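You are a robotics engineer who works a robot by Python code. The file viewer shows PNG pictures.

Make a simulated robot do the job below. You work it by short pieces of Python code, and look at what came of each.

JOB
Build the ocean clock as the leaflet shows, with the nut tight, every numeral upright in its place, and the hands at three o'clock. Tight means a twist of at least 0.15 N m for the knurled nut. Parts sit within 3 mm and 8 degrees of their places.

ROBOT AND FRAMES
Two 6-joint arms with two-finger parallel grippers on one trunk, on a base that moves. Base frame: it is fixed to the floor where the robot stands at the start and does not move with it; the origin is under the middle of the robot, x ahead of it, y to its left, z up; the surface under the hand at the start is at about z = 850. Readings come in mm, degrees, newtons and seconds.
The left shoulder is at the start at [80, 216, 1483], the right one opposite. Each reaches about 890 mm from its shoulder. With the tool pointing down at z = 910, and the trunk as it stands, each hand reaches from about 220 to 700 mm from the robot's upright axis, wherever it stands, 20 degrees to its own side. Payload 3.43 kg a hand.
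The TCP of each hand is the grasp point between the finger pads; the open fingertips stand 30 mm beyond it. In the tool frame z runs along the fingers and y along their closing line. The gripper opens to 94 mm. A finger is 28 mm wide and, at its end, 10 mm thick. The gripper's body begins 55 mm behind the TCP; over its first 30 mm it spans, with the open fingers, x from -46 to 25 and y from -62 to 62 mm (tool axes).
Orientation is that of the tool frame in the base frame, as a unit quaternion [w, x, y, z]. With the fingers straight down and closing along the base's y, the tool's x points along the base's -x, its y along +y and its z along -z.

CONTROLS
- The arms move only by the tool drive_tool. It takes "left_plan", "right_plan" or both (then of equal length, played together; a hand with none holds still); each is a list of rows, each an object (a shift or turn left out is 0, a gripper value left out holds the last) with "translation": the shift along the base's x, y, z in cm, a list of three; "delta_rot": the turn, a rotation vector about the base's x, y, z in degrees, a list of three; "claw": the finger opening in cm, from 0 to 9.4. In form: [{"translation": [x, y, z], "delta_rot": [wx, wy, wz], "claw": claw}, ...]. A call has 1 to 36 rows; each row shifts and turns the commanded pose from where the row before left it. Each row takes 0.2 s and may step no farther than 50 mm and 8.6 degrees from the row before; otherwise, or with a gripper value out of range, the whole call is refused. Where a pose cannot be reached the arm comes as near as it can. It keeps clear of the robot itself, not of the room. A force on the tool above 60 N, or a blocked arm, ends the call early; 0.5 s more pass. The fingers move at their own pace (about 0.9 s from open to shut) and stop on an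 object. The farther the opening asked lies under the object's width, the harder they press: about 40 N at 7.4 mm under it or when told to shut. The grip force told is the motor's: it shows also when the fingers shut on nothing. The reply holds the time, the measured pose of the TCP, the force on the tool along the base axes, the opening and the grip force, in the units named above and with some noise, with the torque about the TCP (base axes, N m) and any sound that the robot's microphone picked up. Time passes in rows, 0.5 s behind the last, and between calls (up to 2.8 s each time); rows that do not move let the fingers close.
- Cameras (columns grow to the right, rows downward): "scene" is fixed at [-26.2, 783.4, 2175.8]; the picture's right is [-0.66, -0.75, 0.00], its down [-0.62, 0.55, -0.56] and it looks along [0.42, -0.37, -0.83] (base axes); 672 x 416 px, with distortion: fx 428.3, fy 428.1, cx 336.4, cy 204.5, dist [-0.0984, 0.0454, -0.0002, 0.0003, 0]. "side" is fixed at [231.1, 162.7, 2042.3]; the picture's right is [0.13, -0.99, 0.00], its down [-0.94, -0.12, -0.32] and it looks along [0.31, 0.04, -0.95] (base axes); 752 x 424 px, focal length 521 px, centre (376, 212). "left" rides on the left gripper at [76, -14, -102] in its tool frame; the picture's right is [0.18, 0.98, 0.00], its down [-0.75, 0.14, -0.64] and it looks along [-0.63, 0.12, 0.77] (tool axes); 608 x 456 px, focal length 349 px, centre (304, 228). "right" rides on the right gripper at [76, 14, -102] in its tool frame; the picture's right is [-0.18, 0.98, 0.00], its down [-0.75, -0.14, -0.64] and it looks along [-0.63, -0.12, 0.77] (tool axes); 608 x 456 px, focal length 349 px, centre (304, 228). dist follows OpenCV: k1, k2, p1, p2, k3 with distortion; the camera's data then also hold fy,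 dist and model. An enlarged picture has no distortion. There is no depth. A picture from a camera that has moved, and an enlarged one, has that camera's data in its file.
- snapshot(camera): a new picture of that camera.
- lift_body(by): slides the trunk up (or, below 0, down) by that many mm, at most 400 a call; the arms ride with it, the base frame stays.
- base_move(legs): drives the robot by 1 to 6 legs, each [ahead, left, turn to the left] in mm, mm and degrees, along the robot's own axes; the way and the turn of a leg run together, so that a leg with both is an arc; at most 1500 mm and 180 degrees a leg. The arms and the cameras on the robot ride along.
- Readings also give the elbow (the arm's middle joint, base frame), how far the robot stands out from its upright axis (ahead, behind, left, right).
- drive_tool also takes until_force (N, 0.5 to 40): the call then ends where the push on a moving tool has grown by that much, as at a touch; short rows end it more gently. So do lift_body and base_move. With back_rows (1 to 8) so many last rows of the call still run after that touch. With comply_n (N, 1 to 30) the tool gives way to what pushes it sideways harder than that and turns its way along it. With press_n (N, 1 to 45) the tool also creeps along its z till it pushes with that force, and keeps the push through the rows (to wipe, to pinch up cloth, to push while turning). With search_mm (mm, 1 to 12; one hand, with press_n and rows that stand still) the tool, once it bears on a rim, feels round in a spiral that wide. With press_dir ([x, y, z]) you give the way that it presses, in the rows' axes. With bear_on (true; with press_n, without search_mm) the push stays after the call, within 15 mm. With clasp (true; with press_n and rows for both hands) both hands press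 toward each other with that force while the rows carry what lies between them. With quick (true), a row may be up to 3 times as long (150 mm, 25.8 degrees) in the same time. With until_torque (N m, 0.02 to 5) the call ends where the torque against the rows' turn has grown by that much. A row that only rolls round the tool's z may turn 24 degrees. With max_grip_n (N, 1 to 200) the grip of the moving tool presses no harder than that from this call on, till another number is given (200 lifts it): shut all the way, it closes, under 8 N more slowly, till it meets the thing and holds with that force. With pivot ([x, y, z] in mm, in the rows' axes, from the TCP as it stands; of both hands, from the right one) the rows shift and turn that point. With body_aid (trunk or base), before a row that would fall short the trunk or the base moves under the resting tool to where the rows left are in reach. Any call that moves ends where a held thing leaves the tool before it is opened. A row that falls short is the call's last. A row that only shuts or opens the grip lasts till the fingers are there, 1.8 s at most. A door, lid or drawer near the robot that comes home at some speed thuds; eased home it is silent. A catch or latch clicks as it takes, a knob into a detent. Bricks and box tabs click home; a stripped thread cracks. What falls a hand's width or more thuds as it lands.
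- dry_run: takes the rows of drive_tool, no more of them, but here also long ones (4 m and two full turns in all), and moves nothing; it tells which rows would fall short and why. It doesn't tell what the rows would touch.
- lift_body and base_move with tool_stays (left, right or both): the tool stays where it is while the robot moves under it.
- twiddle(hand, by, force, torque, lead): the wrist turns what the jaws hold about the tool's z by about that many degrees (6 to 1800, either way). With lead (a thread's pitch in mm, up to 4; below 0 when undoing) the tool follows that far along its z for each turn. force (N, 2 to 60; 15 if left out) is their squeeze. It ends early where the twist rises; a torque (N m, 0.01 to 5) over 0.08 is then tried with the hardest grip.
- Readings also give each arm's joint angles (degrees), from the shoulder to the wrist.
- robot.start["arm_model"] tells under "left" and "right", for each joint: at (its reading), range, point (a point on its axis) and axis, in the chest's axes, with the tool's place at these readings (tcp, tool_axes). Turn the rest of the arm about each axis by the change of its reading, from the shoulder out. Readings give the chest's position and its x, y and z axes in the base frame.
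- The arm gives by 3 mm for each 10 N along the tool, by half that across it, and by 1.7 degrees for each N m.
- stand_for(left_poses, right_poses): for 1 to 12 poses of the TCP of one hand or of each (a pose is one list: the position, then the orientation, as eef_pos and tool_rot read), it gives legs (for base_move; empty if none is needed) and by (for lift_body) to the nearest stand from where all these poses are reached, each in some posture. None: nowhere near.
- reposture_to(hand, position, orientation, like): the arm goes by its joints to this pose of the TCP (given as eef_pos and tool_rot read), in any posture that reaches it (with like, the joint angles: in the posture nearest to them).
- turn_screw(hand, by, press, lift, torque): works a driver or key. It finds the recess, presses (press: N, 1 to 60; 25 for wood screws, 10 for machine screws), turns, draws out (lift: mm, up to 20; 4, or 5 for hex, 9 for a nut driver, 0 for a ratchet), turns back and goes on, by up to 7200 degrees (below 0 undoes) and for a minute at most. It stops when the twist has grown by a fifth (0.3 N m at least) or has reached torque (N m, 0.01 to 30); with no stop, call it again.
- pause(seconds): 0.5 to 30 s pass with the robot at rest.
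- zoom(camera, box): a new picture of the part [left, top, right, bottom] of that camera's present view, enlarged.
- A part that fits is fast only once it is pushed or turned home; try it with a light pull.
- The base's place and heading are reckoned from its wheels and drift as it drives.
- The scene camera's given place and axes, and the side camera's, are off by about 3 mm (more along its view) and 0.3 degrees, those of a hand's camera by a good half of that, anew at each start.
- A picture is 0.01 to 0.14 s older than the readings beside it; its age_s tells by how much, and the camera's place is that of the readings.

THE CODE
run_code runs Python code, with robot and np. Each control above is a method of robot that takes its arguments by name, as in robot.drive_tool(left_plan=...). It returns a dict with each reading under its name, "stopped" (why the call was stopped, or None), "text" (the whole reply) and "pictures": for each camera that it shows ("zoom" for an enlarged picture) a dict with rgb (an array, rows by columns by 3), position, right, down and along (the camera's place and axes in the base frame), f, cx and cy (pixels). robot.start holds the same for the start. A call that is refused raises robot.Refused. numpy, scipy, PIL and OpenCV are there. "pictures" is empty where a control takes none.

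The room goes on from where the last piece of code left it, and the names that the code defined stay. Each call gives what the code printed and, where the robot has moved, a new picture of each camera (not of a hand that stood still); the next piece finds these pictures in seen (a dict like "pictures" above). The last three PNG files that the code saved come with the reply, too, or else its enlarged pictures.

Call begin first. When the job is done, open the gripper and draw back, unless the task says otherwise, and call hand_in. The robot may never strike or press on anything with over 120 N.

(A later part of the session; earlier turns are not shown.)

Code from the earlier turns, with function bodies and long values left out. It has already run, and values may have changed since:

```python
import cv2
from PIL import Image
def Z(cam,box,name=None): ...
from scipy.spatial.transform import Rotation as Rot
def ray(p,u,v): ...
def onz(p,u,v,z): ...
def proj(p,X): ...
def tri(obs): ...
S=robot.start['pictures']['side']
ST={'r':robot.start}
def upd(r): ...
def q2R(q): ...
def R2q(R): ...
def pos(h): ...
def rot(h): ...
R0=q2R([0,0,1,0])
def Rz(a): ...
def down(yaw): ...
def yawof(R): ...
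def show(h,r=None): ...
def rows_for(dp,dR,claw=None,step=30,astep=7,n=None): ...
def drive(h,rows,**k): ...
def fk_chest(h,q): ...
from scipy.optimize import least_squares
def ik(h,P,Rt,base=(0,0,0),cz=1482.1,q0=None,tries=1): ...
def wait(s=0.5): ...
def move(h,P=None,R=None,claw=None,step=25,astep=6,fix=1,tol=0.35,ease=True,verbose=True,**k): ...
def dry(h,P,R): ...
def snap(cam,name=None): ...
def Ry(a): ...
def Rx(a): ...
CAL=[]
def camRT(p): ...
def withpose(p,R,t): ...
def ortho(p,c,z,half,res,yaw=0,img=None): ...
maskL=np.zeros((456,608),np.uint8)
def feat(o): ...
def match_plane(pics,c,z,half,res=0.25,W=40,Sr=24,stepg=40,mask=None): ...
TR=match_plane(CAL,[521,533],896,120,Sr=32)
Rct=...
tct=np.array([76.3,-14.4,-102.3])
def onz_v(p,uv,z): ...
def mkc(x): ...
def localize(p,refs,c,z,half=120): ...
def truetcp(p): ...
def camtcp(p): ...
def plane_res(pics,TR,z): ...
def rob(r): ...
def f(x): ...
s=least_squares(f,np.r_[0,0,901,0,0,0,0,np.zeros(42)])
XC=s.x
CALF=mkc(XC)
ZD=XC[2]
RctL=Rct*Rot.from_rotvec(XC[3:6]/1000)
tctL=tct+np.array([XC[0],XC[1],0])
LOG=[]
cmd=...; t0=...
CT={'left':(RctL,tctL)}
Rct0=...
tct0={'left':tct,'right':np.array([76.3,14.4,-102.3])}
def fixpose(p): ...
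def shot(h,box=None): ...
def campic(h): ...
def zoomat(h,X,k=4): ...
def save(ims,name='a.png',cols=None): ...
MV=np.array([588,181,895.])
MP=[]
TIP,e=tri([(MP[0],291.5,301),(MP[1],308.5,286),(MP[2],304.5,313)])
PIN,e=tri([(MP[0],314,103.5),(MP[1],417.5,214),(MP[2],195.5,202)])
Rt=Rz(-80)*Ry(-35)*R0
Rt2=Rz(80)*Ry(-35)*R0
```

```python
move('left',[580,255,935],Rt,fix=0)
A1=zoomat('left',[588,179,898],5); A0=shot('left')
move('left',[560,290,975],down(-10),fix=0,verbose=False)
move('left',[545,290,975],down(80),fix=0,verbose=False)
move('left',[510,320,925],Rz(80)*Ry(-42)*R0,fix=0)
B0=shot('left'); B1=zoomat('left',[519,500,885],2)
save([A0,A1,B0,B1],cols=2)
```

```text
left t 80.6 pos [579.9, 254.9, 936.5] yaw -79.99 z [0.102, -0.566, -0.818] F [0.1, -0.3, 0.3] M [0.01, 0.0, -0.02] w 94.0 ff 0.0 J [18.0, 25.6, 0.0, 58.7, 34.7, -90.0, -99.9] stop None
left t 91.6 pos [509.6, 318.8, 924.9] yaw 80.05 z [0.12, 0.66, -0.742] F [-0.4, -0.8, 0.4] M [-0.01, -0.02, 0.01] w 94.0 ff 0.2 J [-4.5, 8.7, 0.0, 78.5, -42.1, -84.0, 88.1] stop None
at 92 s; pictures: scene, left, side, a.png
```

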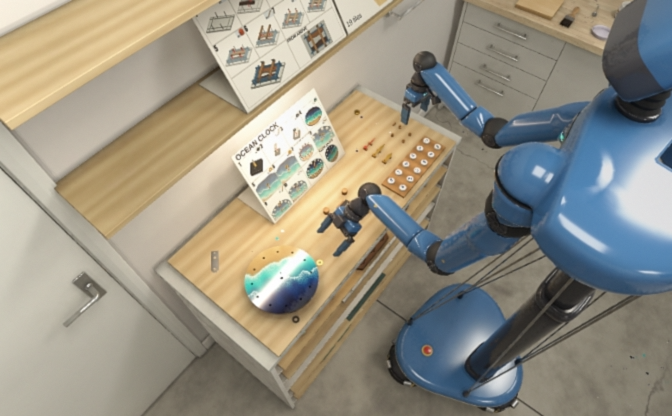

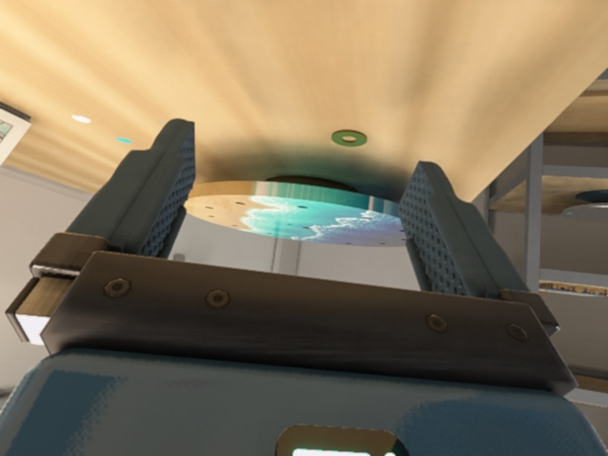

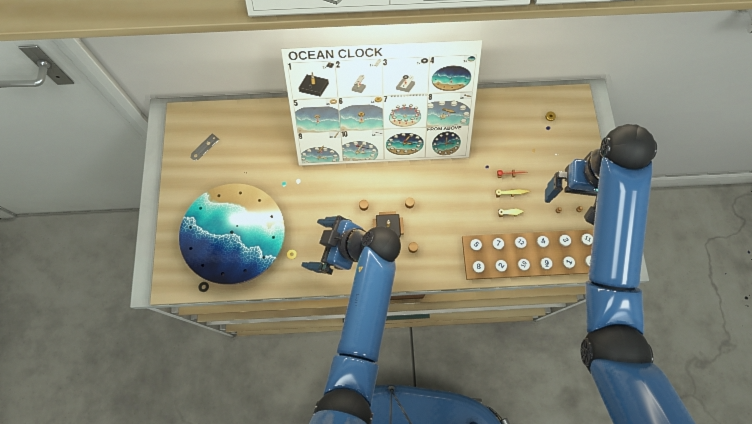

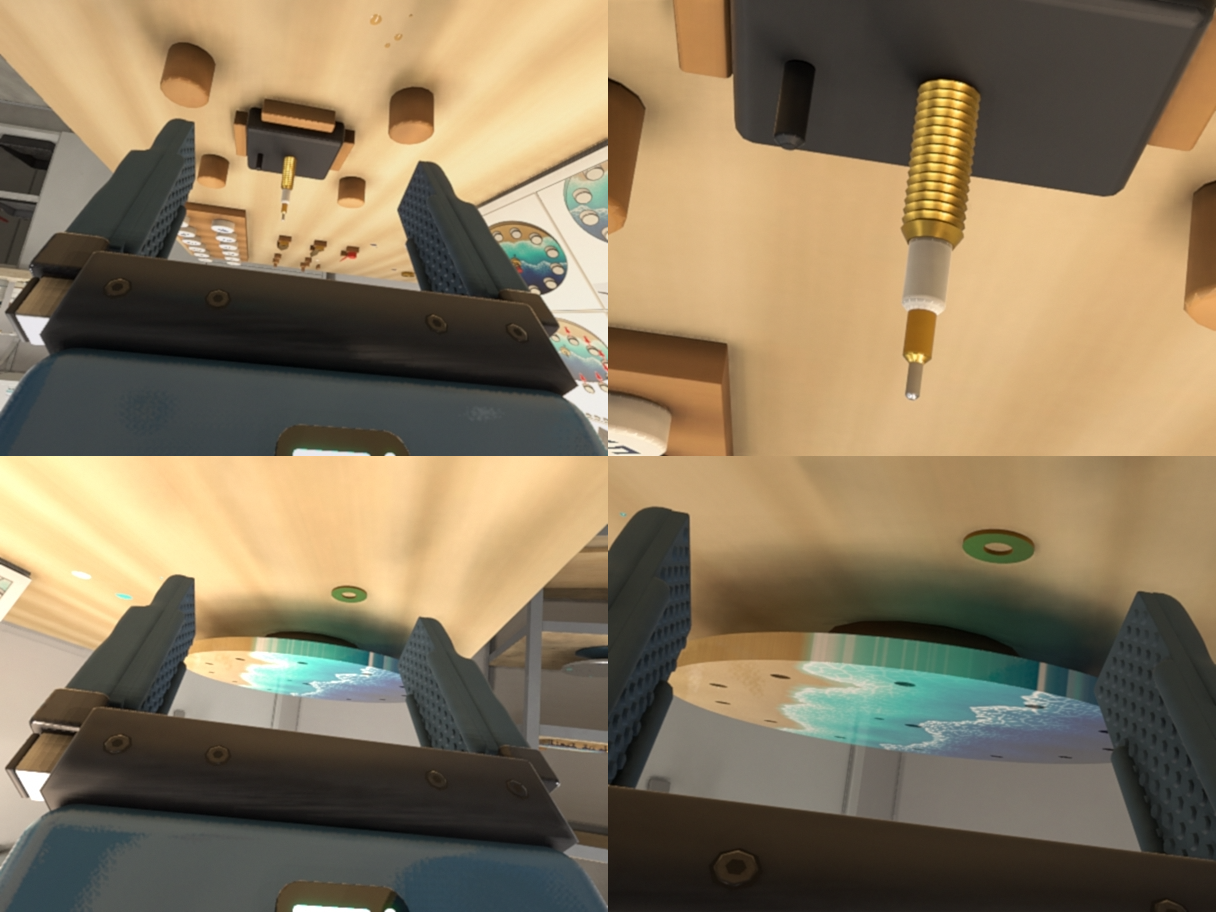

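```python
def on_axis(p,u,v,c):
    # closest point between ray and vertical axis at c: returns z and lateral miss
    d=ray(p,u,v);o=np.array(p['position']); t=((np.array(c[:2])-o[:2])@d[:2])/(d[:2]@d[:2]); X=o+t*d
    return X[2],(d[0]*(c[1]-o[1])-d[1]*(c[0]-o[0]))/np.hypot(*d[:2])
for n,(u,v) in dict(tip=(305,398),tipL=(298,385),tipR=(314,386),brassTopL=(296,352),brassTopR=(324,354),brassBotL=(298,312),brassBotR=(329,314),whiteTopL=(295,297),whiteTopR=(338,301),whiteBotL=(300,242),whiteBotR=(343,246),thrTopL=(294,224),thrTopR=(356,231),thrBotL=(308,90),thrBotR=(372,96)).items():
    print(n,np.round(on_axis(A1,u,v,TIP),2))
for n,(u,v) in dict(top=(180,143),L=(166,135),R=(197,138),bL=(177,67),bR=(208,69)).items(): print(n,np.round(on_axis(A1,u,v,PIN),2))
DC=tri([(CALF[0],298.5,139),(CALF[1],299,141),(CALF[2],303,135.5),(CALF[3],304.5,146),(CALF[4],297.5,147),(CALF[5],294,140)]);print(DC);DC=DC[0]
def on_cyl(p,u,v,c,r):
    d=ray(p,u,v);o=np.array(p['position']);oc=o[:2]-c[:2];a=d[:2]@d[:2];b=2*oc@d[:2];cc=oc@oc-r*r
    return o+d*(-b-np.sqrt(b*b-4*a*cc))/(2*a)
print('rim top',on_cyl(B1,300,207,DC,120),'rim bottom',on_cyl(B1,300,183,DC,120))
for z in (860,863): print('stand',[np.linalg.norm((onz(B1,u,v,z)-DC)[:2]) for u,v in [(300,165),(235,170),(400,190)]])
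print('washer',tri([(B1,391,91),(fixpose(CAL[0]),94,43)]))
ims=[ortho(CALF[i],DC,ZD,30,0.1)[0] for i in (1,3,4)]
save(ims)
print('post top',tri([(A0,186,92),(MP[2],15,370)]))
```

```text
tip [918.45  -1.33]
tipL [916.96  -0.32]
tipR [916.84  -2.21]
brassTopL [912.93   0.4 ]
brassTopR [912.75  -2.93]
brassBotL [907.92   0.76]
brassBotR [907.68  -2.94]
whiteTopL [906.09   1.34]
whiteTopR [905.91  -3.83]
whiteBotL [899.03   1.58]
whiteBotR [898.83  -3.64]
thrTopL [896.83   2.58]
thrTopR [896.7   -4.99]
thrBotL [878.96   2.97]
thrBotR [878.61  -4.99]
top [888.61  -1.03]
L [887.89   0.78]
R [887.59  -2.96]
bL [878.72   0.7 ]
bR [878.26  -3.07]
(array([518.55, 532.59, 900.49]), [0.10855321259441456, 0.07672453950729358, 0.1481270556730823, 0.18376082858896123, 0.03987869584387014, 0.23332635101066485])
rim top [516.65 412.6  897.19] rim bottom [517.67 412.59 889.26]
stand [np.float64(44.52018799305812), np.float64(44.20594656266455), np.float64(46.98943921320275)]
stand [np.float64(54.176665557536374), np.float64(49.515100353978944), np.float64(52.298781772370795)]
washer (array([493.74, 394.35, 862.88]), [1.0299061144739512, 1.029906114474028])
post top (array([527.2 ,  53.72, 775.01]), [18.419010934738083, 18.41901093473822])
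at 92 s; pictures: a.png
```

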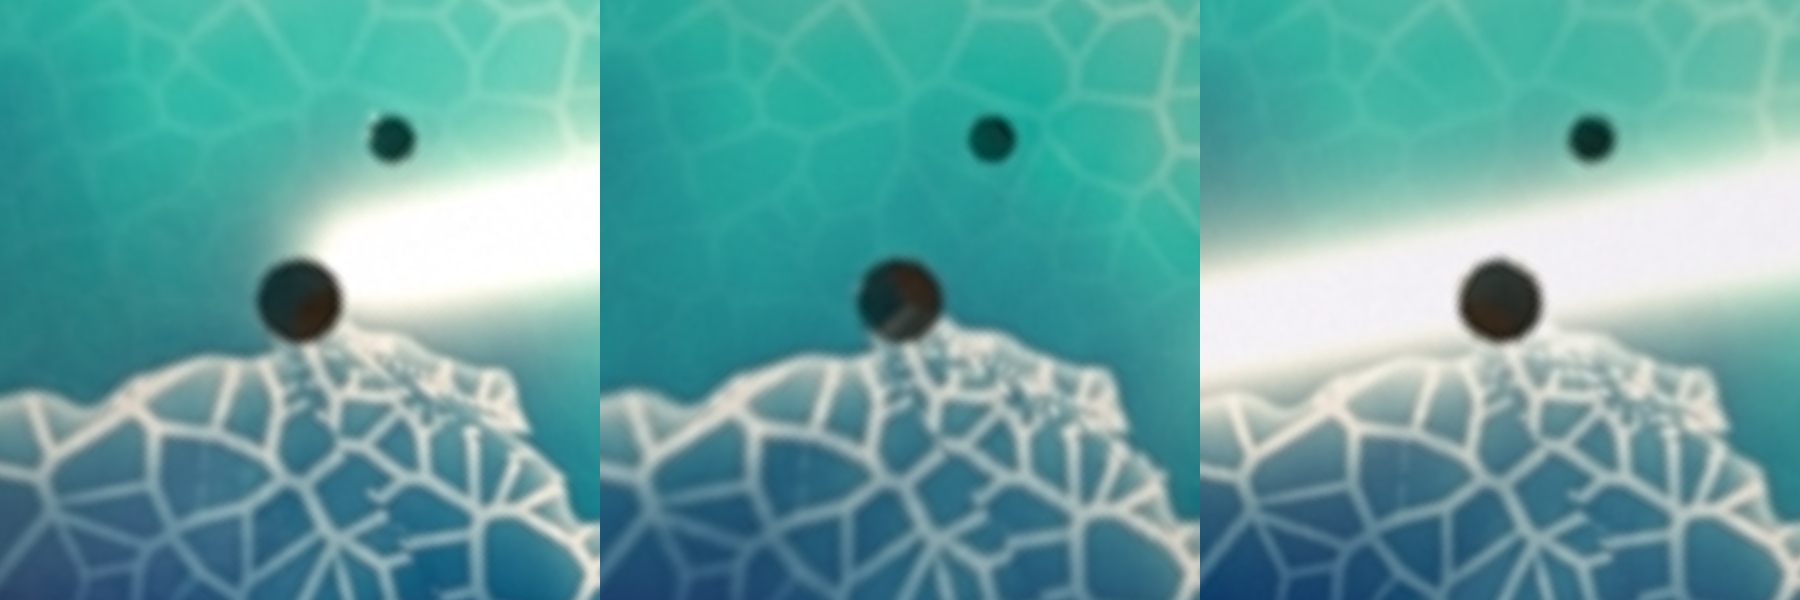

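```python
a=zoomat('side',pos('left'),6)
b=Z('scene',[305,195,385,265])
move('left',[510,320,985],down(80),fix=0,verbose=False)
move('left',[500,330,985],down(10),claw=22,fix=0); wait(1)
c=shot('left'); d=zoomat('left',pos('left')+[0,0,-20],3)
save([a,b,c,d],cols=2)
```

```text
left t 98.0 pos [501.4, 329.5, 984.4] yaw 10.33 z [-0.008, -0.001, -1.0] F [-0.5, 0.1, -0.8] M [-0.01, 0.02, -0.03] w 22.1 ff 0.0 J [15.0, 13.8, 0.0, 91.9, 0.0, -106.1, -4.7] stop None
at 99 s; pictures: scene, left, side, a.png
```

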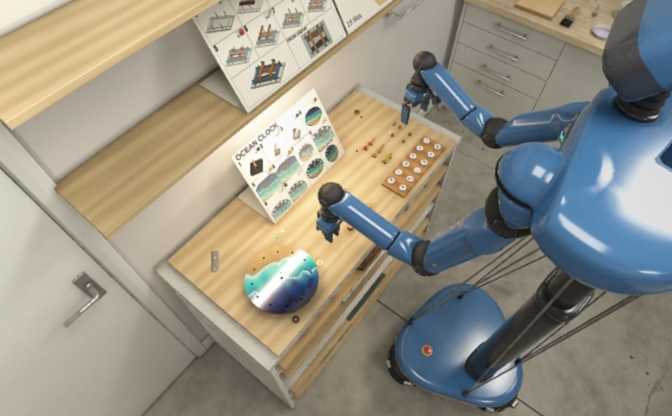

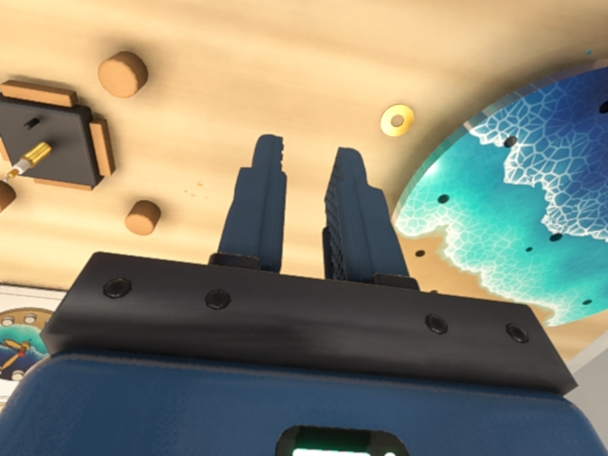

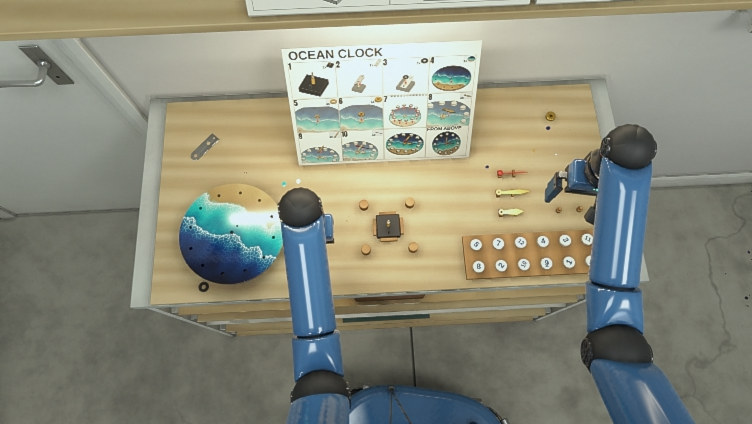

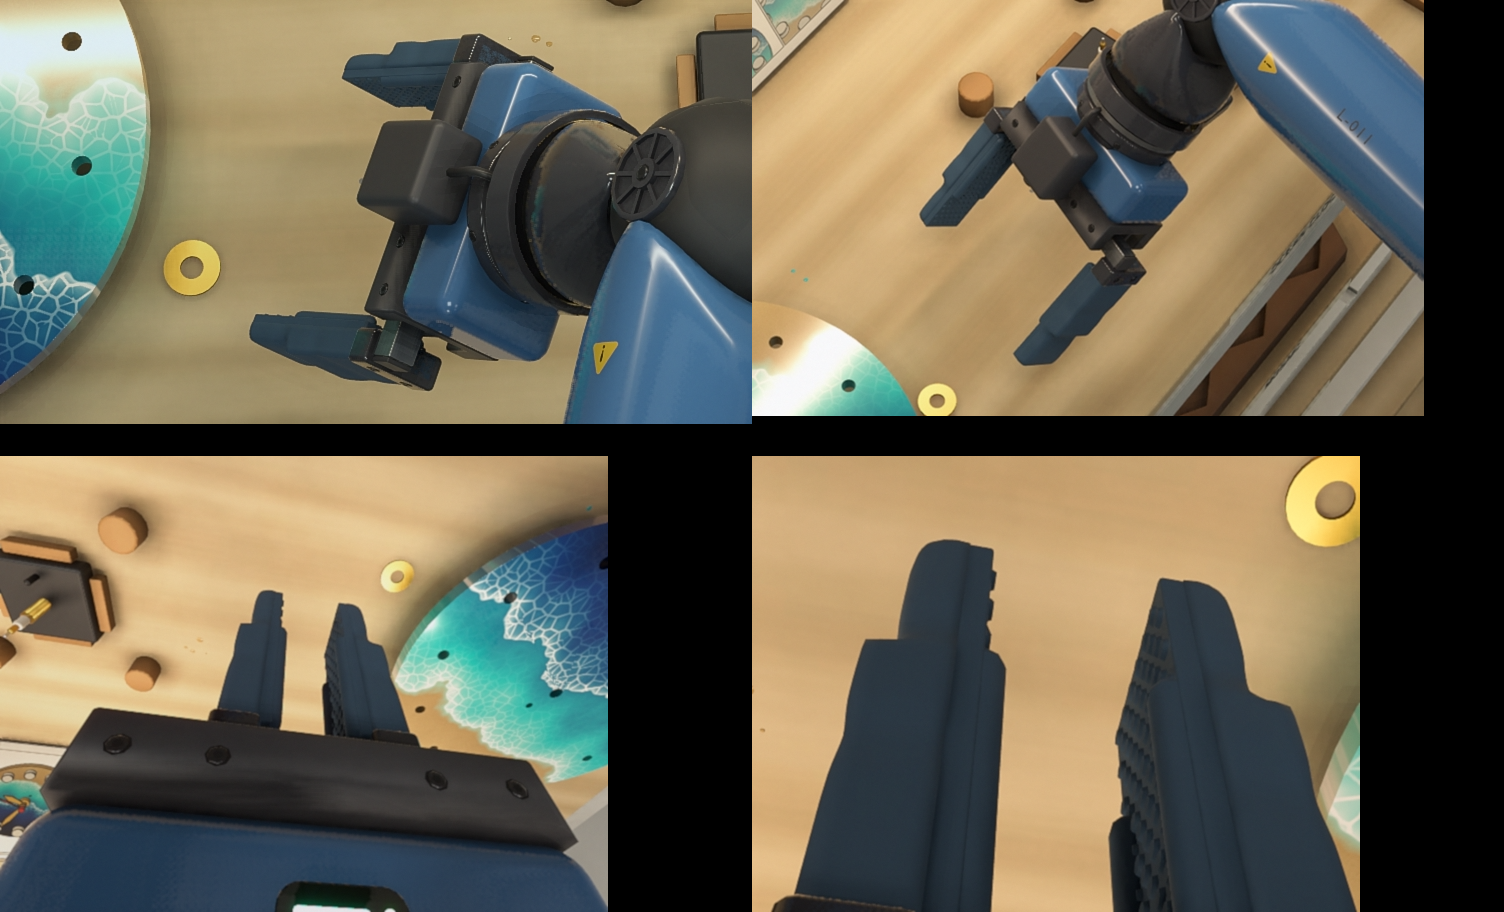

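```python
def toolcam(h,p=None):
    M=CT[h][0].as_matrix(); d=dict(position=CT[h][1],right=M[:,0],down=M[:,1],along=M[:,2],f=348.6,cx=304,cy=228)
    if p is not None: d.update(f=p['f'],cx=p['cx'],cy=p['cy'])
    return d
def ony(p,u,v,y):
    d=ray(p,u,v);o=np.array(p['position']);return o+d*(y-o[1])/d[1]
tc=toolcam('left')
print([ony(tc,*uv,47) for uv in [(418,161),(398,208)]],[ony(tc,*uv,-47) for uv in [(195,122),(195,178)]])
print([ony(toolcam('left',d),*uv,11) for uv in [(408,123),(365,288),(402,230)]])
move('right',[480,-220,1020],down(0),fix=0)
r=upd(robot.base_move(legs=[[0,0,10],[0,260,0],[130,0,0]])); print(r['text'])
```

```text
[array([12.9 , 47.  , 29.87]), array([-11.72,  47.  ,  28.91])] [array([ 11.4 , -47.  ,  33.48]), array([-14.55, -47.  ,  32.13])]
[array([15.71, 11.  , 24.26]), array([-10.31,  11.  ,  22.63]), array([ 8.05, 11.  ,  9.99])]
right t 101.8 pos [481.1, -218.6, 1018.2] yaw -0.11 z [0.0, 0.0, -1.0] F [-0.4, -0.4, -0.2] M [0.0, 0.0, 0.0] w 94.0 ff 0.1 J [0.5, 9.3, 0.0, 104.2, 0.0, -113.5, -0.5] stop None
time: 106.5
left_eef_pos: [521.1, 689.9, 984.5]
left_tool_rot: [-0.004, -0.175, 0.985, -0.001]
left_force: [0.8, -0.1, 0.1]
left_moment: [0.04, 0.03, -0.03]
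left_gripper_width: 22.1
left_finger_force: 0.0
left_joint angles: [15.1, 13.8, 0.0, 92.0, 0.0, -106.1, -4.7]
left_elbow: [232.8, 556.4, 1139.4]
right_eef_pos: [594.3, 144.5, 1017.3]
right_tool_rot: [-0.001, -0.086, 0.996, -0.001]
right_force: [-0.1, 0.0, -0.5]
right_moment: [0.01, -0.02, -0.01]
right_gripper_width: 94.0
right_finger_force: 0.0
right_joint angles: [0.6, 9.4, 0.0, 104.2, 0.0, -113.6, -0.6]
right_elbow: [290.3, 93.2, 1131.7]
trunk travel left (down, up): [-814.0, 26.0]
robot x, y, heading: [83.5, 279.6, 9.8]
stands out: [552.0, 408.0, 382.0, 350.0]
chest position: [83.6, 279.5, 1481.9]
chest axes: [[0.9855, 0.1697, -0.0016], [-0.1697, 0.9855, -0.0002], [0.0016, 0.0005, 1.0]]
at 106 s; pictures: scene, right, left, side
```

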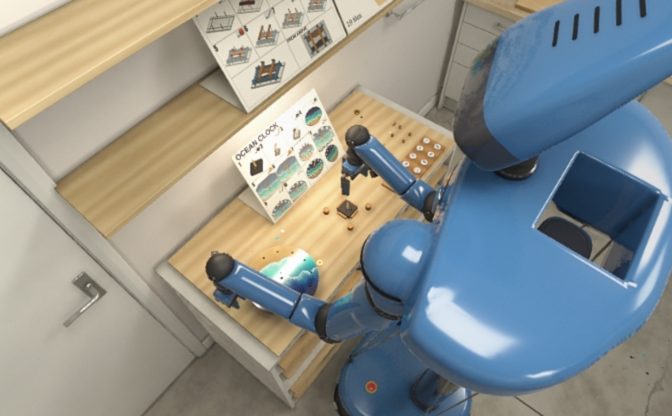

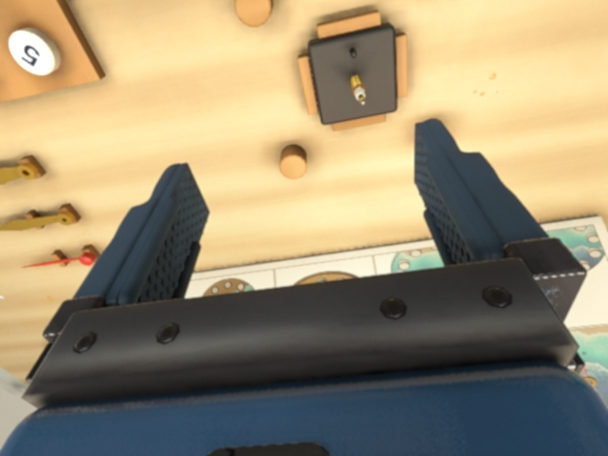

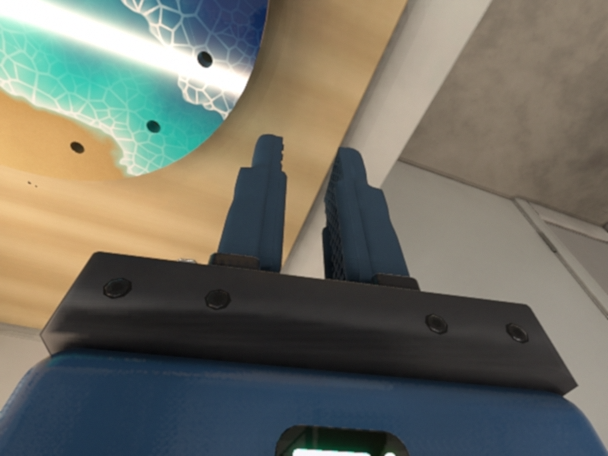

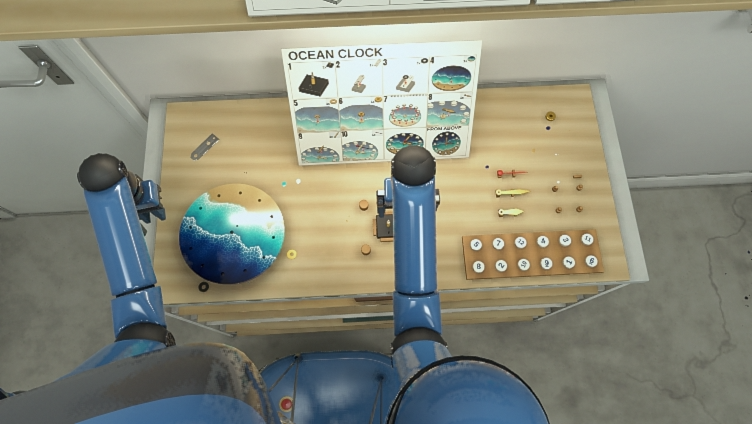

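```python
def BW(a,l,z=0): return Rz(10).apply([a,l,z])
def WB(P): return Rz(-10).apply(P)
def tilt(yaw,t): return Rz(yaw)*Ry(-t)*R0
def calviews(h,lst):
    out=[]
    for yaw,t,dist in lst:
        R=tilt(yaw,t)
        # aim the tool-frame point at the dial centre
        P=np.array([518.5,532.6,900.5])-R.apply([-12-0.3*(dist-70),0,dist])
        e,q=ik(h,P,R,base=ST['r']['robot x, y, heading'],cz=ST['r']['chest position'][2],q0=ST['r'][h+'_joint angles'])
        if e>1: print('skip',yaw,t,dist,e); continue
        r=move(h,P,R,fix=0,verbose=False,step=35,astep=8)
        out.append(shot(h))
    return out
move('left',[500,560,990],down(10),claw=94,fix=0)
CL=calviews('left',[(10,0,70),(10,25,85),(55,0,100),(100,0,70),(100,25,85),(145,0,70),(160,20,90),(80,-12,80),(-10,-12,80),(-35,0,90),(-80,0,70),(-80,25,85),(-125,0,70),(-130,20,90),(-50,0,80)])
print(len(CL))
move('left',[400,780,1000],down(10),fix=0)
```

```text
left t 108.9 pos [499.1, 560.0, 989.7] yaw 9.98 z [-0.004, 0.004, -1.0] F [0.3, 0.6, 0.5] M [-0.02, 0.02, 0.02] w 93.9 ff 0.0 J [-1.6, 4.8, 0.0, 104.5, -0.1, -109.5, 1.8] stop None
skip 160 20 90 4.195649779922475
skip -10 -12 80 4.114180843258514
13
left t 145.6 pos [400.6, 780.6, 998.8] yaw 9.98 z [-0.002, -0.004, -1.0] F [-0.8, 1.0, -0.1] M [-0.03, 0.0, -0.03] w 93.9 ff 0.0 J [35.3, 6.9, 0.0, 103.6, 0.2, -110.6, -35.1] stop None
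at 146 s; pictures: scene, left, side
```

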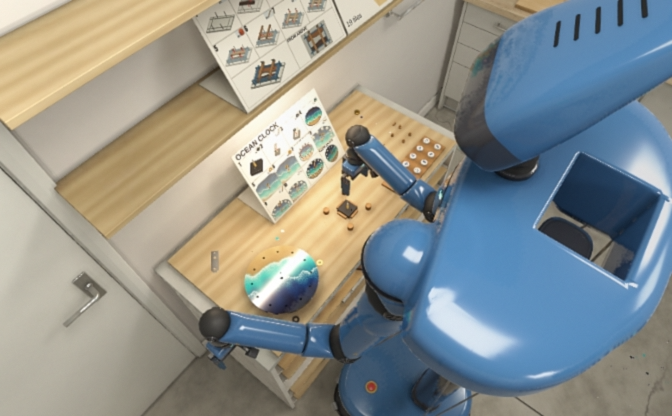

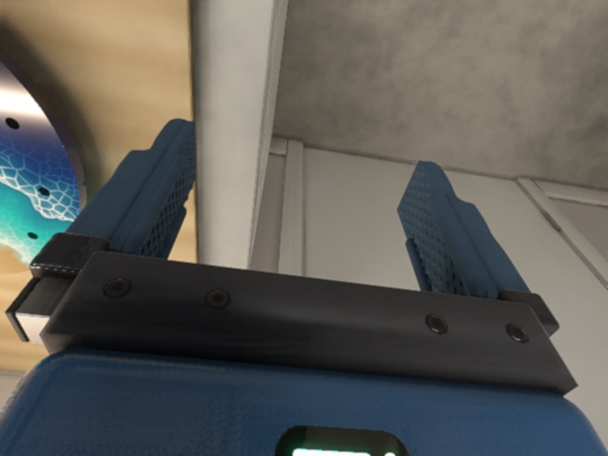

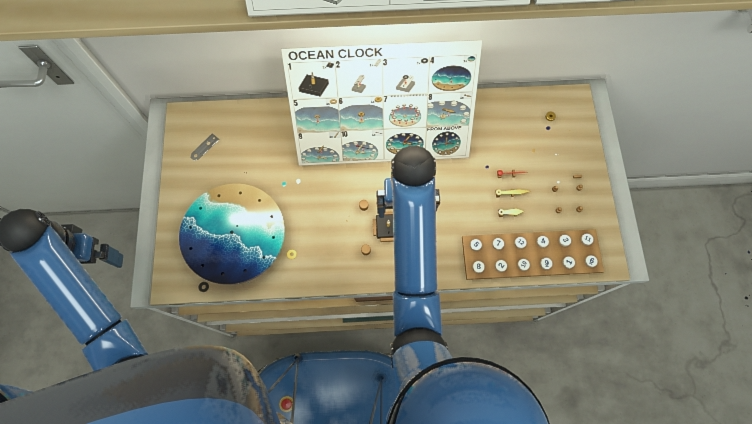

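```python
move('right',[520,480,1000],down(10),fix=0)
CR=calviews('right',[(10,0,70),(10,25,85),(55,0,100),(100,0,70),(100,25,85),(145,0,70),(190,0,70),(190,20,90),(120,-12,80),(30,-10,80),(-35,0,90),(-80,0,70),(-80,15,85),(-110,0,70),(-30,0,80)])
print(len(CR))
move('right',[520,480,1000],down(10),fix=0,verbose=False)
move('right',BW(500,-100,1000),down(10),fix=0)
```

```text
right t 149.6 pos [521.3, 480.4, 1001.8] yaw 9.87 z [0.0, 0.0, -1.0] F [-0.1, 0.0, 0.1] M [-0.03, -0.03, -0.01] w 94.0 ff 0.1 J [-41.3, 26.9, 0.0, 75.2, 0.0, -102.1, 41.3] stop None
skip 190 20 90 21.36773932587272
skip -80 15 85 6.138742357040658
13
right t 191.9 pos [508.0, -11.0, 998.3] yaw 9.98 z [0.004, -0.002, -1.0] F [0.4, -0.3, 0.3] M [-0.01, 0.01, -0.03] w 94.0 ff 0.0 J [26.1, -3.4, 0.0, 115.5, 0.0, -111.8, -26.4] stop None
at 192 s; pictures: scene, right, side
```

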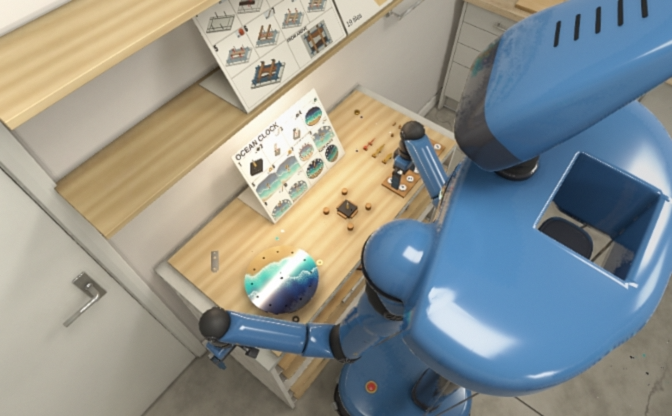

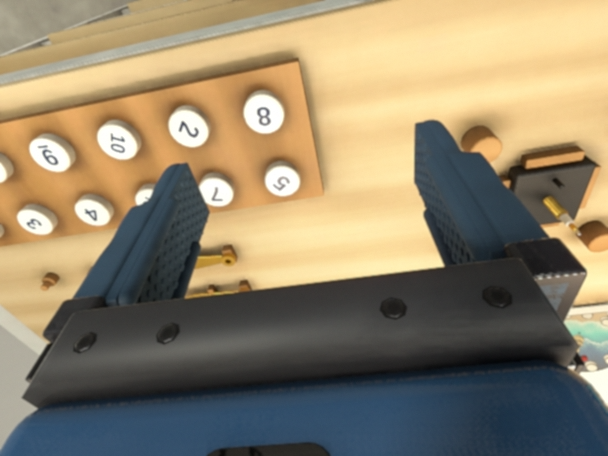

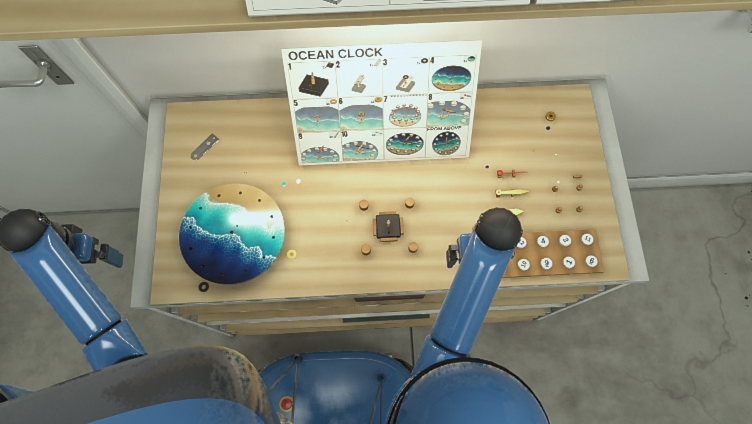

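```python
maskR=np.zeros((456,608),np.uint8)
cv2.fillPoly(maskR,[np.array([(0,0),(608,0),(608,232),(552,232),(490,148),(445,114),(408,114),(408,185),(425,255),(198,282),(216,208),(196,157),(165,157),(125,202),(68,290),(0,290)])],255)
MASK={'left':maskL,'right':maskR}
# mosaic of the dial from the calibrated views
def mosaic(pics,c,z,half,res):
    acc=[];
    for p in pics:
        o,w=ortho(p,c,z,half,res); m=MASK[p.get('hand','left')].copy()
        hl=cv2.dilate(cv2.erode((p['rgb'].min(2)>225).astype(np.uint8),np.ones((5,5))),np.ones((25,25))); m[hl>0]=0
        m=ortho(p,c,z,half,res,img=cv2.erode(m,np.ones((5,5))))[0]>250
        o=o.astype(np.float32); o[~m]=np.nan; acc.append(o)
    import warnings
    with warnings.catch_warnings():
        warnings.simplefilter('ignore'); return np.nan_to_num(np.nanmedian(np.array(acc),0)).astype(np.uint8),w
DC0=np.array([518.55,532.59,ZD])
MOS,MW=mosaic(CALF,DC0,ZD,130,0.25)
def loc_dial(p,iters=(32,6),mask=None):
    """pose of picture p in the frame of the dial as it lay at the start (p must be roughly there)"""
    F=feat(MOS); ok=cv2.erode((MOS.sum(2)>0).astype(np.uint8),np.ones((9,9)))>0; n=F.shape[0]; W=36
    for Sr in iters:
        o,w=ortho(p,DC0,ZD,130,0.25); G=feat(o)
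        m=(mask if mask is not None else (MASK[p['hand']] if p.get('hand') and p['f']<400 else np.full(p['rgb'].shape[:2],255,np.uint8))).copy()
        m[cv2.erode((p['rgb'].min(2)>235).astype(np.uint8),np.ones((7,7)))>0]=0
        M=ortho(p,DC0,ZD,130,0.25,img=m)[0]>250
        X=[];U=[]
        for u in range(W+Sr,n-W-Sr,36):
            for v in range(W+Sr,n-W-Sr,36):
                if np.hypot(u-n/2,v-n/2)*0.25>105: continue
                if not ok[v-W:v+W,u-W:u+W].all() or not M[v-W-4:v+W+4,u-W-4:u+W+4].all(): continue
                T=F[v-W:v+W,u-W:u+W]
                if T.std()<3: continue
                s=cv2.matchTemplate(G[v-W-Sr:v+W+Sr,u-W-Sr:u+W+Sr],T,cv2.TM_CCOEFF_NORMED)
                _,mx,_,(x,y)=cv2.minMaxLoc(s)
                if mx<0.7 or x in(0,2*Sr) or y in (0,2*Sr): continue
                dx=(s[y,x-1]-s[y,x+1])/(2*(s[y,x-1]-2*s[y,x]+s[y,x+1]));dy=(s[y-1,x]-s[y+1,x])/(2*(s[y-1,x]-2*s[y,x]+s[y+1,x]))
                X.append(w(u,v));U.append(proj(p,w(u+x+dx-Sr,v+y+dy-Sr)))
        X=np.array(X);U=np.array(U);R,t=camRT(p)
        if len(X)<6: return None,len(X),9
        s=least_squares(lambda x:np.r_[(proj(withpose(p,Rot.from_rotvec(x[3:]/1000)*R,t+x[:3]),X)-U).ravel(),x*0.002],np.zeros(6),loss='soft_l1',f_scale=0.1)
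        p=withpose(p,Rot.from_rotvec(s.x[3:]/1000)*R,t+s.x[:3])
    return p,len(X),np.median(np.abs(s.fun[:-6]))
LOC=[]
for p in CL+CR:
    q,n,e=loc_dial(p,(40,12,5))
    if q is not None and e<0.12 and n>15: LOC.append((p,q))
    print(p['hand'],n,round(e,3),None if q is None else q['position']-p['position'])
Image.fromarray(MOS).save('a.png')
```

```text
left 109 0.027 [-1.03 -0.4   0.83]
left 186 0.03 [-0.07 -0.79  0.26]
left 166 0.022 [ 0.87 -1.04 -0.06]
left 142 0.017 [-0.19 -0.25  0.42]
left 205 0.026 [-0.62  0.62 -0.47]
left 134 0.023 [0.04 0.51 0.61]
left 104 0.017 [ 0.02 -0.26 -0.11]
left 147 0.026 [-0.82 -0.82  0.89]
left 124 0.02 [-1.04 -0.08  0.56]
left 168 0.033 [-1.28 -0.42  1.16]
left 127 0.019 [-0.98 -0.37  0.65]
left 172 0.032 [-0.94 -0.39  0.88]
left 109 0.023 [-0.73 -0.08  0.12]
right 120 0.021 [-0.84  1.23 -1.27]
right 190 0.046 [ 0.66  1.24 -1.74]
right 166 0.027 [-0.97  1.76 -2.79]
right 139 0.025 [-2.44  0.57 -1.84]
right 204 0.035 [-0.61  1.62 -1.2 ]
right 134 0.029 [-3.18 -0.56 -2.37]
right 158 0.03 [-2.06 -0.89 -1.57]
right 135 0.037 [-2.37 -0.21 -2.39]
right 102 0.019 [-1.52  1.3  -1.72]
right 135 0.027 [-0.35  1.01 -1.88]
right 146 0.026 [-0.5   0.44 -2.52]
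right 122 0.03 [-0.4  -0.47 -2.13]
right 117 0.024 [-1.14  1.07 -1.45]
at 192 s; pictures: a.png
```

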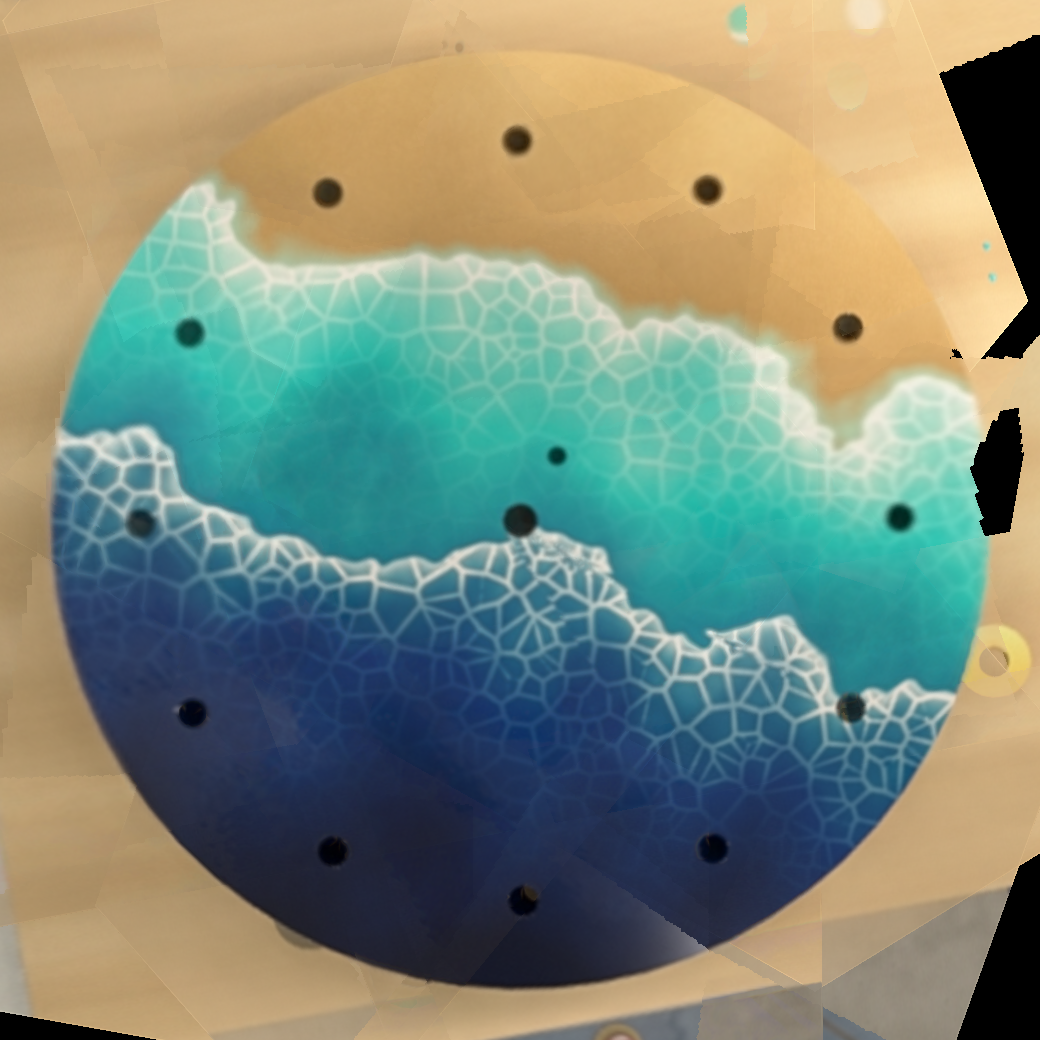

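```python
def he(x,ret=False):
    s=1+x[0]/1000; out=[]
    for p,q in LOC:
        k=0 if p['hand']=='left' else 1; h=p['hand']
        T=Rot.from_rotvec(x[1:4]/1000); off=x[4:7]+(x[19:22] if k else 0)
        Rq,tq=camRT(q); tq=DC0+off+T.apply(s*(tq-DC0)); Rq=T*Rq
        c=x[7+6*k:13+6*k]
        Rp=p['eR']*Rct0[h]*Rot.from_rotvec(c[3:]/1000); tp=p['ep']+p['eR'].apply(tct0[h]+c[:3])
        dr=(Rq*Rp.inv()).as_rotvec()
        # position error taken at the TCP
        e=(tq-tp)-np.cross(dr,tp-p['ep'])
        out.append(np.r_[e/0.45,dr*1000/1.0])
    if ret: return np.array(out)
    return np.r_[np.array(out).ravel(),x[7:10]/2,x[13:16]/2,x[19:22]/1.0,x[0]/5]
s=least_squares(he,np.zeros(22)); x=s.x
cov=np.sqrt(np.diag(np.linalg.inv(s.jac.T@s.jac)))
print('scale',x[0],'T',x[1:4],'off',x[4:7],'\nL',x[7:13],cov[7:13],'\nR',x[13:19],cov[13:19],'\narm off',x[19:22],cov[19:22]); print(he(x,True).std(0))
for k,h in enumerate(['left','right']):
    c=x[7+6*k:13+6*k]; CT[h]=(Rct0[h]*Rot.from_rotvec(c[3:]/1000),tct0[h]+c[:3])
HE=x.copy()
tc=toolcam('left');print([ony(tc,*uv,47) for uv in [(418,161),(398,208)]],[ony(tc,*uv,-47) for uv in [(195,122),(195,178)]])
tc=toolcam('right');print([ony(tc,*uv,47) for uv in [(416,124),(415,180)]],[ony(tc,*uv,-47) for uv in [(188,164),(209,211)]])
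```

```text
scale 4.8163352184301935 T [-0.1   0.21 -0.48] off [ 0.52  0.17 -1.11] 
L [ 0.11 -0.89 -0.19  0.7   1.27  3.76] [0.37 0.18 0.84 0.28 0.75 0.73] 
R [-0.15  0.96  1.63  0.31 -2.72 -0.6 ] [0.36 0.17 0.85 0.28 0.71 0.78] 
arm off [ 0.66 -0.52  0.59] [0.18 0.18 0.66]
[1.13 0.69 0.97 0.76 0.79 0.84]
[array([12.51, 47.  , 31.14]), array([-12.46,  47.  ,  30.29])] [array([ 13.25, -47.  ,  30.44]), array([-12.01, -47.  ,  28.9 ])]
[array([14.  , 47.  , 27.56]), array([-11.57,  47.  ,  27.59])] [array([ 12.66, -47.  ,  29.91]), array([-12.44, -47.  ,  29.54])]
at 192 s; pictures: none, as the robot has not moved
```

```python
def ikc(h,P,R,dz=0):
    e,q=ik(h,P,R,base=ST['r']['robot x, y, heading'],cz=ST['r']['chest position'][2]+dz,q0=ST['r'][h+'_joint angles']); return round(e,1),np.round(q,0)
print(ikc('right',BW(620,-60,1170),tilt(10,45)))
print(ikc('left',[730,665,891],down(146),-160),ikc('left',[730,665,960],down(146),-160),ikc('left',[730,665,1000],down(146),-160),ikc('left',[640,690,1130],down(40)))
print(ikc('left',[600,400,960],down(10),-160),ikc('left',[600,400,960],down(10),-60))
```

```text
(np.float64(0.0), array([ 21.,  -1.,   0., 135.,  15., -91., -15.]))
(np.float64(0.0), array([  5.,  52.,   0.,  39.,   0., -91., 131.])) (np.float64(0.0), array([   5.,   52.,    0.,   51.,    0., -103.,  131.])) (np.float64(0.0), array([   5.,   53.,    0.,   55.,    0., -109.,  131.])) (np.float64(12.9), array([  10.,   37.,    0.,   81.,    0., -115.,   20.]))
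(np.float64(32.4), array([ -22.,   24.,    0.,   98.,    0., -115.,   23.])) (np.float64(0.0), array([ -22.,   23.,    0.,   85.,    0., -108.,   23.]))
at 192 s; pictures: none, as the robot has not moved
```

```python
move('right',BW(560,-70,1060),tilt(10,45),fix=0,verbose=False)
move('right',BW(620,-60,1170),tilt(10,45),fix=0)
move('left',[600,690,1030],down(80),fix=0,verbose=False)
move('left',[670,680,1090],down(146),claw=50,fix=0)
r=upd(robot.lift_body(by=-100)); show('left')
move('left',[715,672,1030],down(146),fix=0)
r=upd(robot.lift_body(by=-60)); show('left'); print(r['chest position'])
move('left',[735,661,950],down(146),fix=0)
H0=shot('left'); H1=zoomat('left',[735,661,863],2.5)
o,w=ortho(H1,[735,661],863,50,0.15,yaw=146)
save([H1,o])
```

```text
right t 197.0 pos [621.6, 48.7, 1170.3] yaw 9.98 z [0.704, 0.124, -0.699] F [-0.1, -0.3, -0.7] M [0.01, 0.01, -0.04] w 94.0 ff 0.1 J [21.1, -0.8, 0.0, 134.9, 15.0, -90.6, -15.1] stop None
left t 204.3 pos [669.7, 681.0, 1089.2] yaw 146.06 z [0.002, 0.001, -1.0] F [0.0, 0.6, 0.6] M [-0.02, -0.04, -0.03] w 50.3 ff 0.1 J [7.9, 39.7, 0.0, 69.1, -0.1, -108.6, 128.4] stop None
left t 206.0 pos [670.1, 679.7, 990.4] yaw 146.06 z [0.003, 0.003, -1.0] F [0.4, -0.4, 0.4] M [-0.01, 0.01, 0.01] w 50.3 ff 0.0 J [7.9, 39.8, 0.0, 69.1, -0.1, -108.7, 128.4] stop None
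left t 208.0 pos [714.2, 672.1, 1029.4] yaw 146.06 z [0.002, 0.001, -1.0] F [0.5, 0.1, 0.2] M [0.02, 0.03, 0.0] w 50.3 ff 0.0 J [6.0, 49.4, 0.0, 58.0, -0.1, -107.2, 130.3] stop None
left t 209.3 pos [713.9, 672.6, 969.5] yaw 146.06 z [0.002, 0.001, -1.0] F [-0.9, 0.2, -1.1] M [0.0, 0.0, -0.03] w 50.3 ff 0.0 J [6.0, 49.4, 0.0, 57.7, -0.1, -107.0, 130.3] stop None
[82.3, 277.5, 1323.8]
left t 210.9 pos [734.5, 660.9, 948.9] yaw 146.06 z [-0.004, -0.005, -1.0] F [0.0, 0.0, -1.1] M [0.02, 0.02, 0.0] w 50.3 ff 0.0 J [4.6, 53.3, 0.0, 46.4, 0.1, -100.0, 131.8] stop None
at 211 s; pictures: scene, right, left, side, a.png
```

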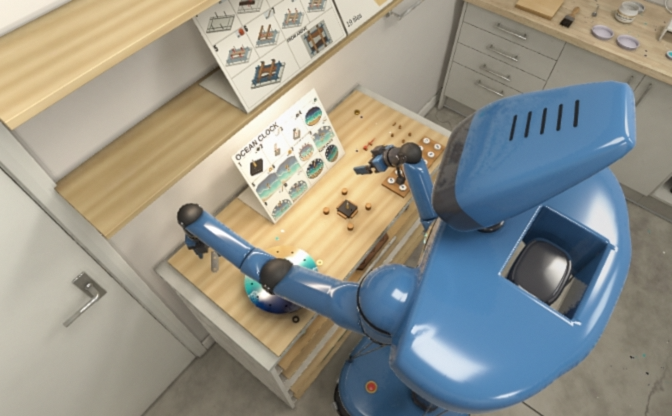

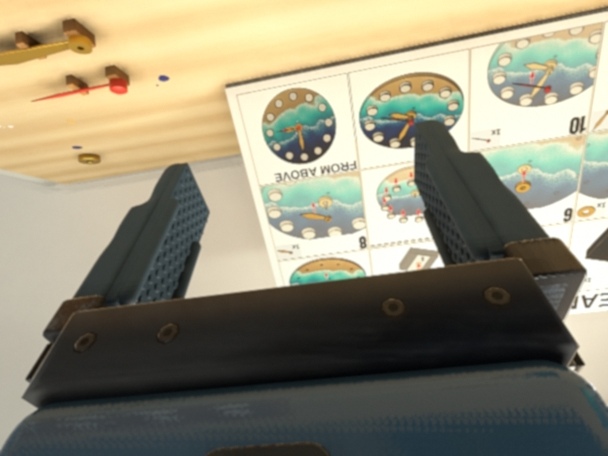

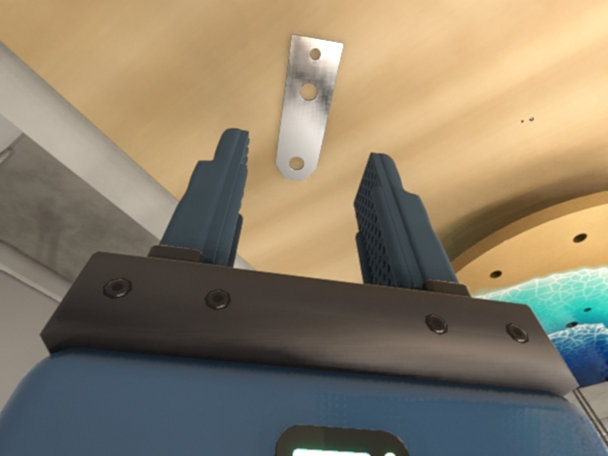

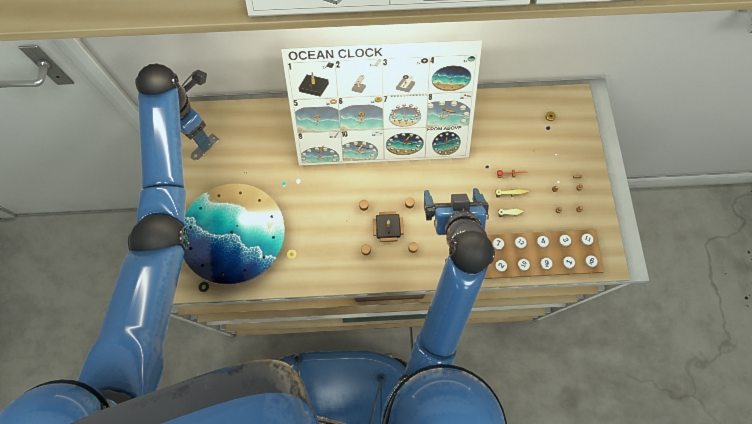

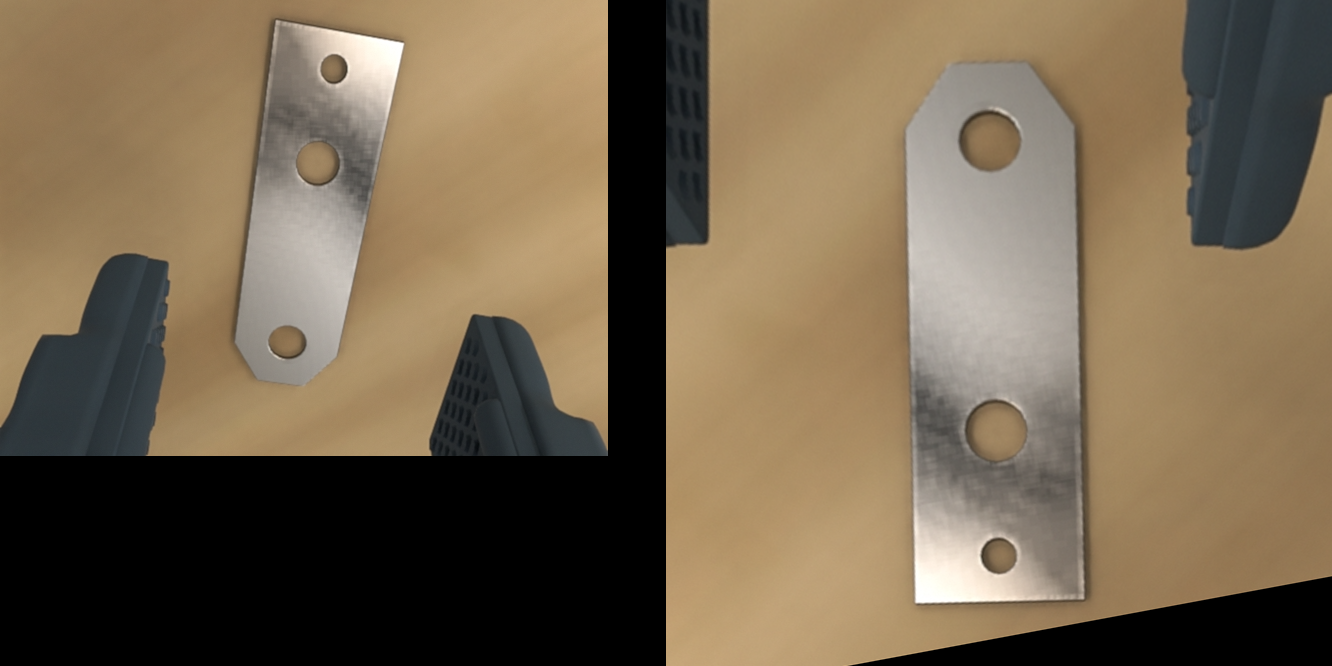

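```python
def est(h):
    p=shot(h); return p['ep'],p['eR']
def level(h,R,tol=0.15,n=3):
    for i in range(n):
        _,eR=est(h); d=R*eR.inv()
        if np.degrees(d.magnitude())<tol: break
        drive(h,rows_for([0,0,0],d,n=1)); wait(0.5)
def touch(h,dz,f=3,stepmm=1.0,**k):
    n=min(36,int(np.ceil(abs(dz)/stepmm)))
    r=drive(h,rows_for([0,0,-dz],None,n=n),until_force=f,**k); s=r['stopped']
    r=wait(0.6); print('touch:',s,'| pos',r[h+'_eef_pos'],'meanF',r[h+'_mean force'],'M',r[h+'_moment']); return s
hs=w(330.5,431); print(hs)
G=hs+Rz(147.2).apply([13,0,0])
move('left',[G[0],G[1],903],down(147.2),claw=33,fix=1); level('left',down(147.2))
H2=zoomat('left',G,2.5); o,w2=ortho(H2,H2['ep'],863,40,0.15,yaw=yawof(H2['eR'])); 
touch('left',16,3)
H3=zoomat('left',G,2.5); o2,w3=ortho(H3,H3['ep'],H3['ep'][2]-29,40,0.15,yaw=yawof(H3['eR'])); print(H3['ep'])
save([H3,o,o2])
```

```text
[746.98 652.47 863.  ]
left t 213.8 pos [737.2, 658.6, 902.1] yaw 147.01 z [0.001, 0.002, -1.0] F [-0.2, -1.0, 0.4] M [0.01, -0.01, 0.01] w 33.3 ff 0.0 J [4.3, 53.4, 0.0, 37.8, -0.2, -91.3, 133.0] stop None
touch: stopped in row 12 (left hand): the force on the tool changed by as much as was asked; the commanded pose now lies on the row's line, as far along as the tool got | pos [736.5, 658.0, 893.9] meanF [0.14, 0.05, 0.99] M [0.03, -0.07, 0.01]
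[736.18 658.47 894.  ]
at 220 s; pictures: scene, left, side, a.png
```

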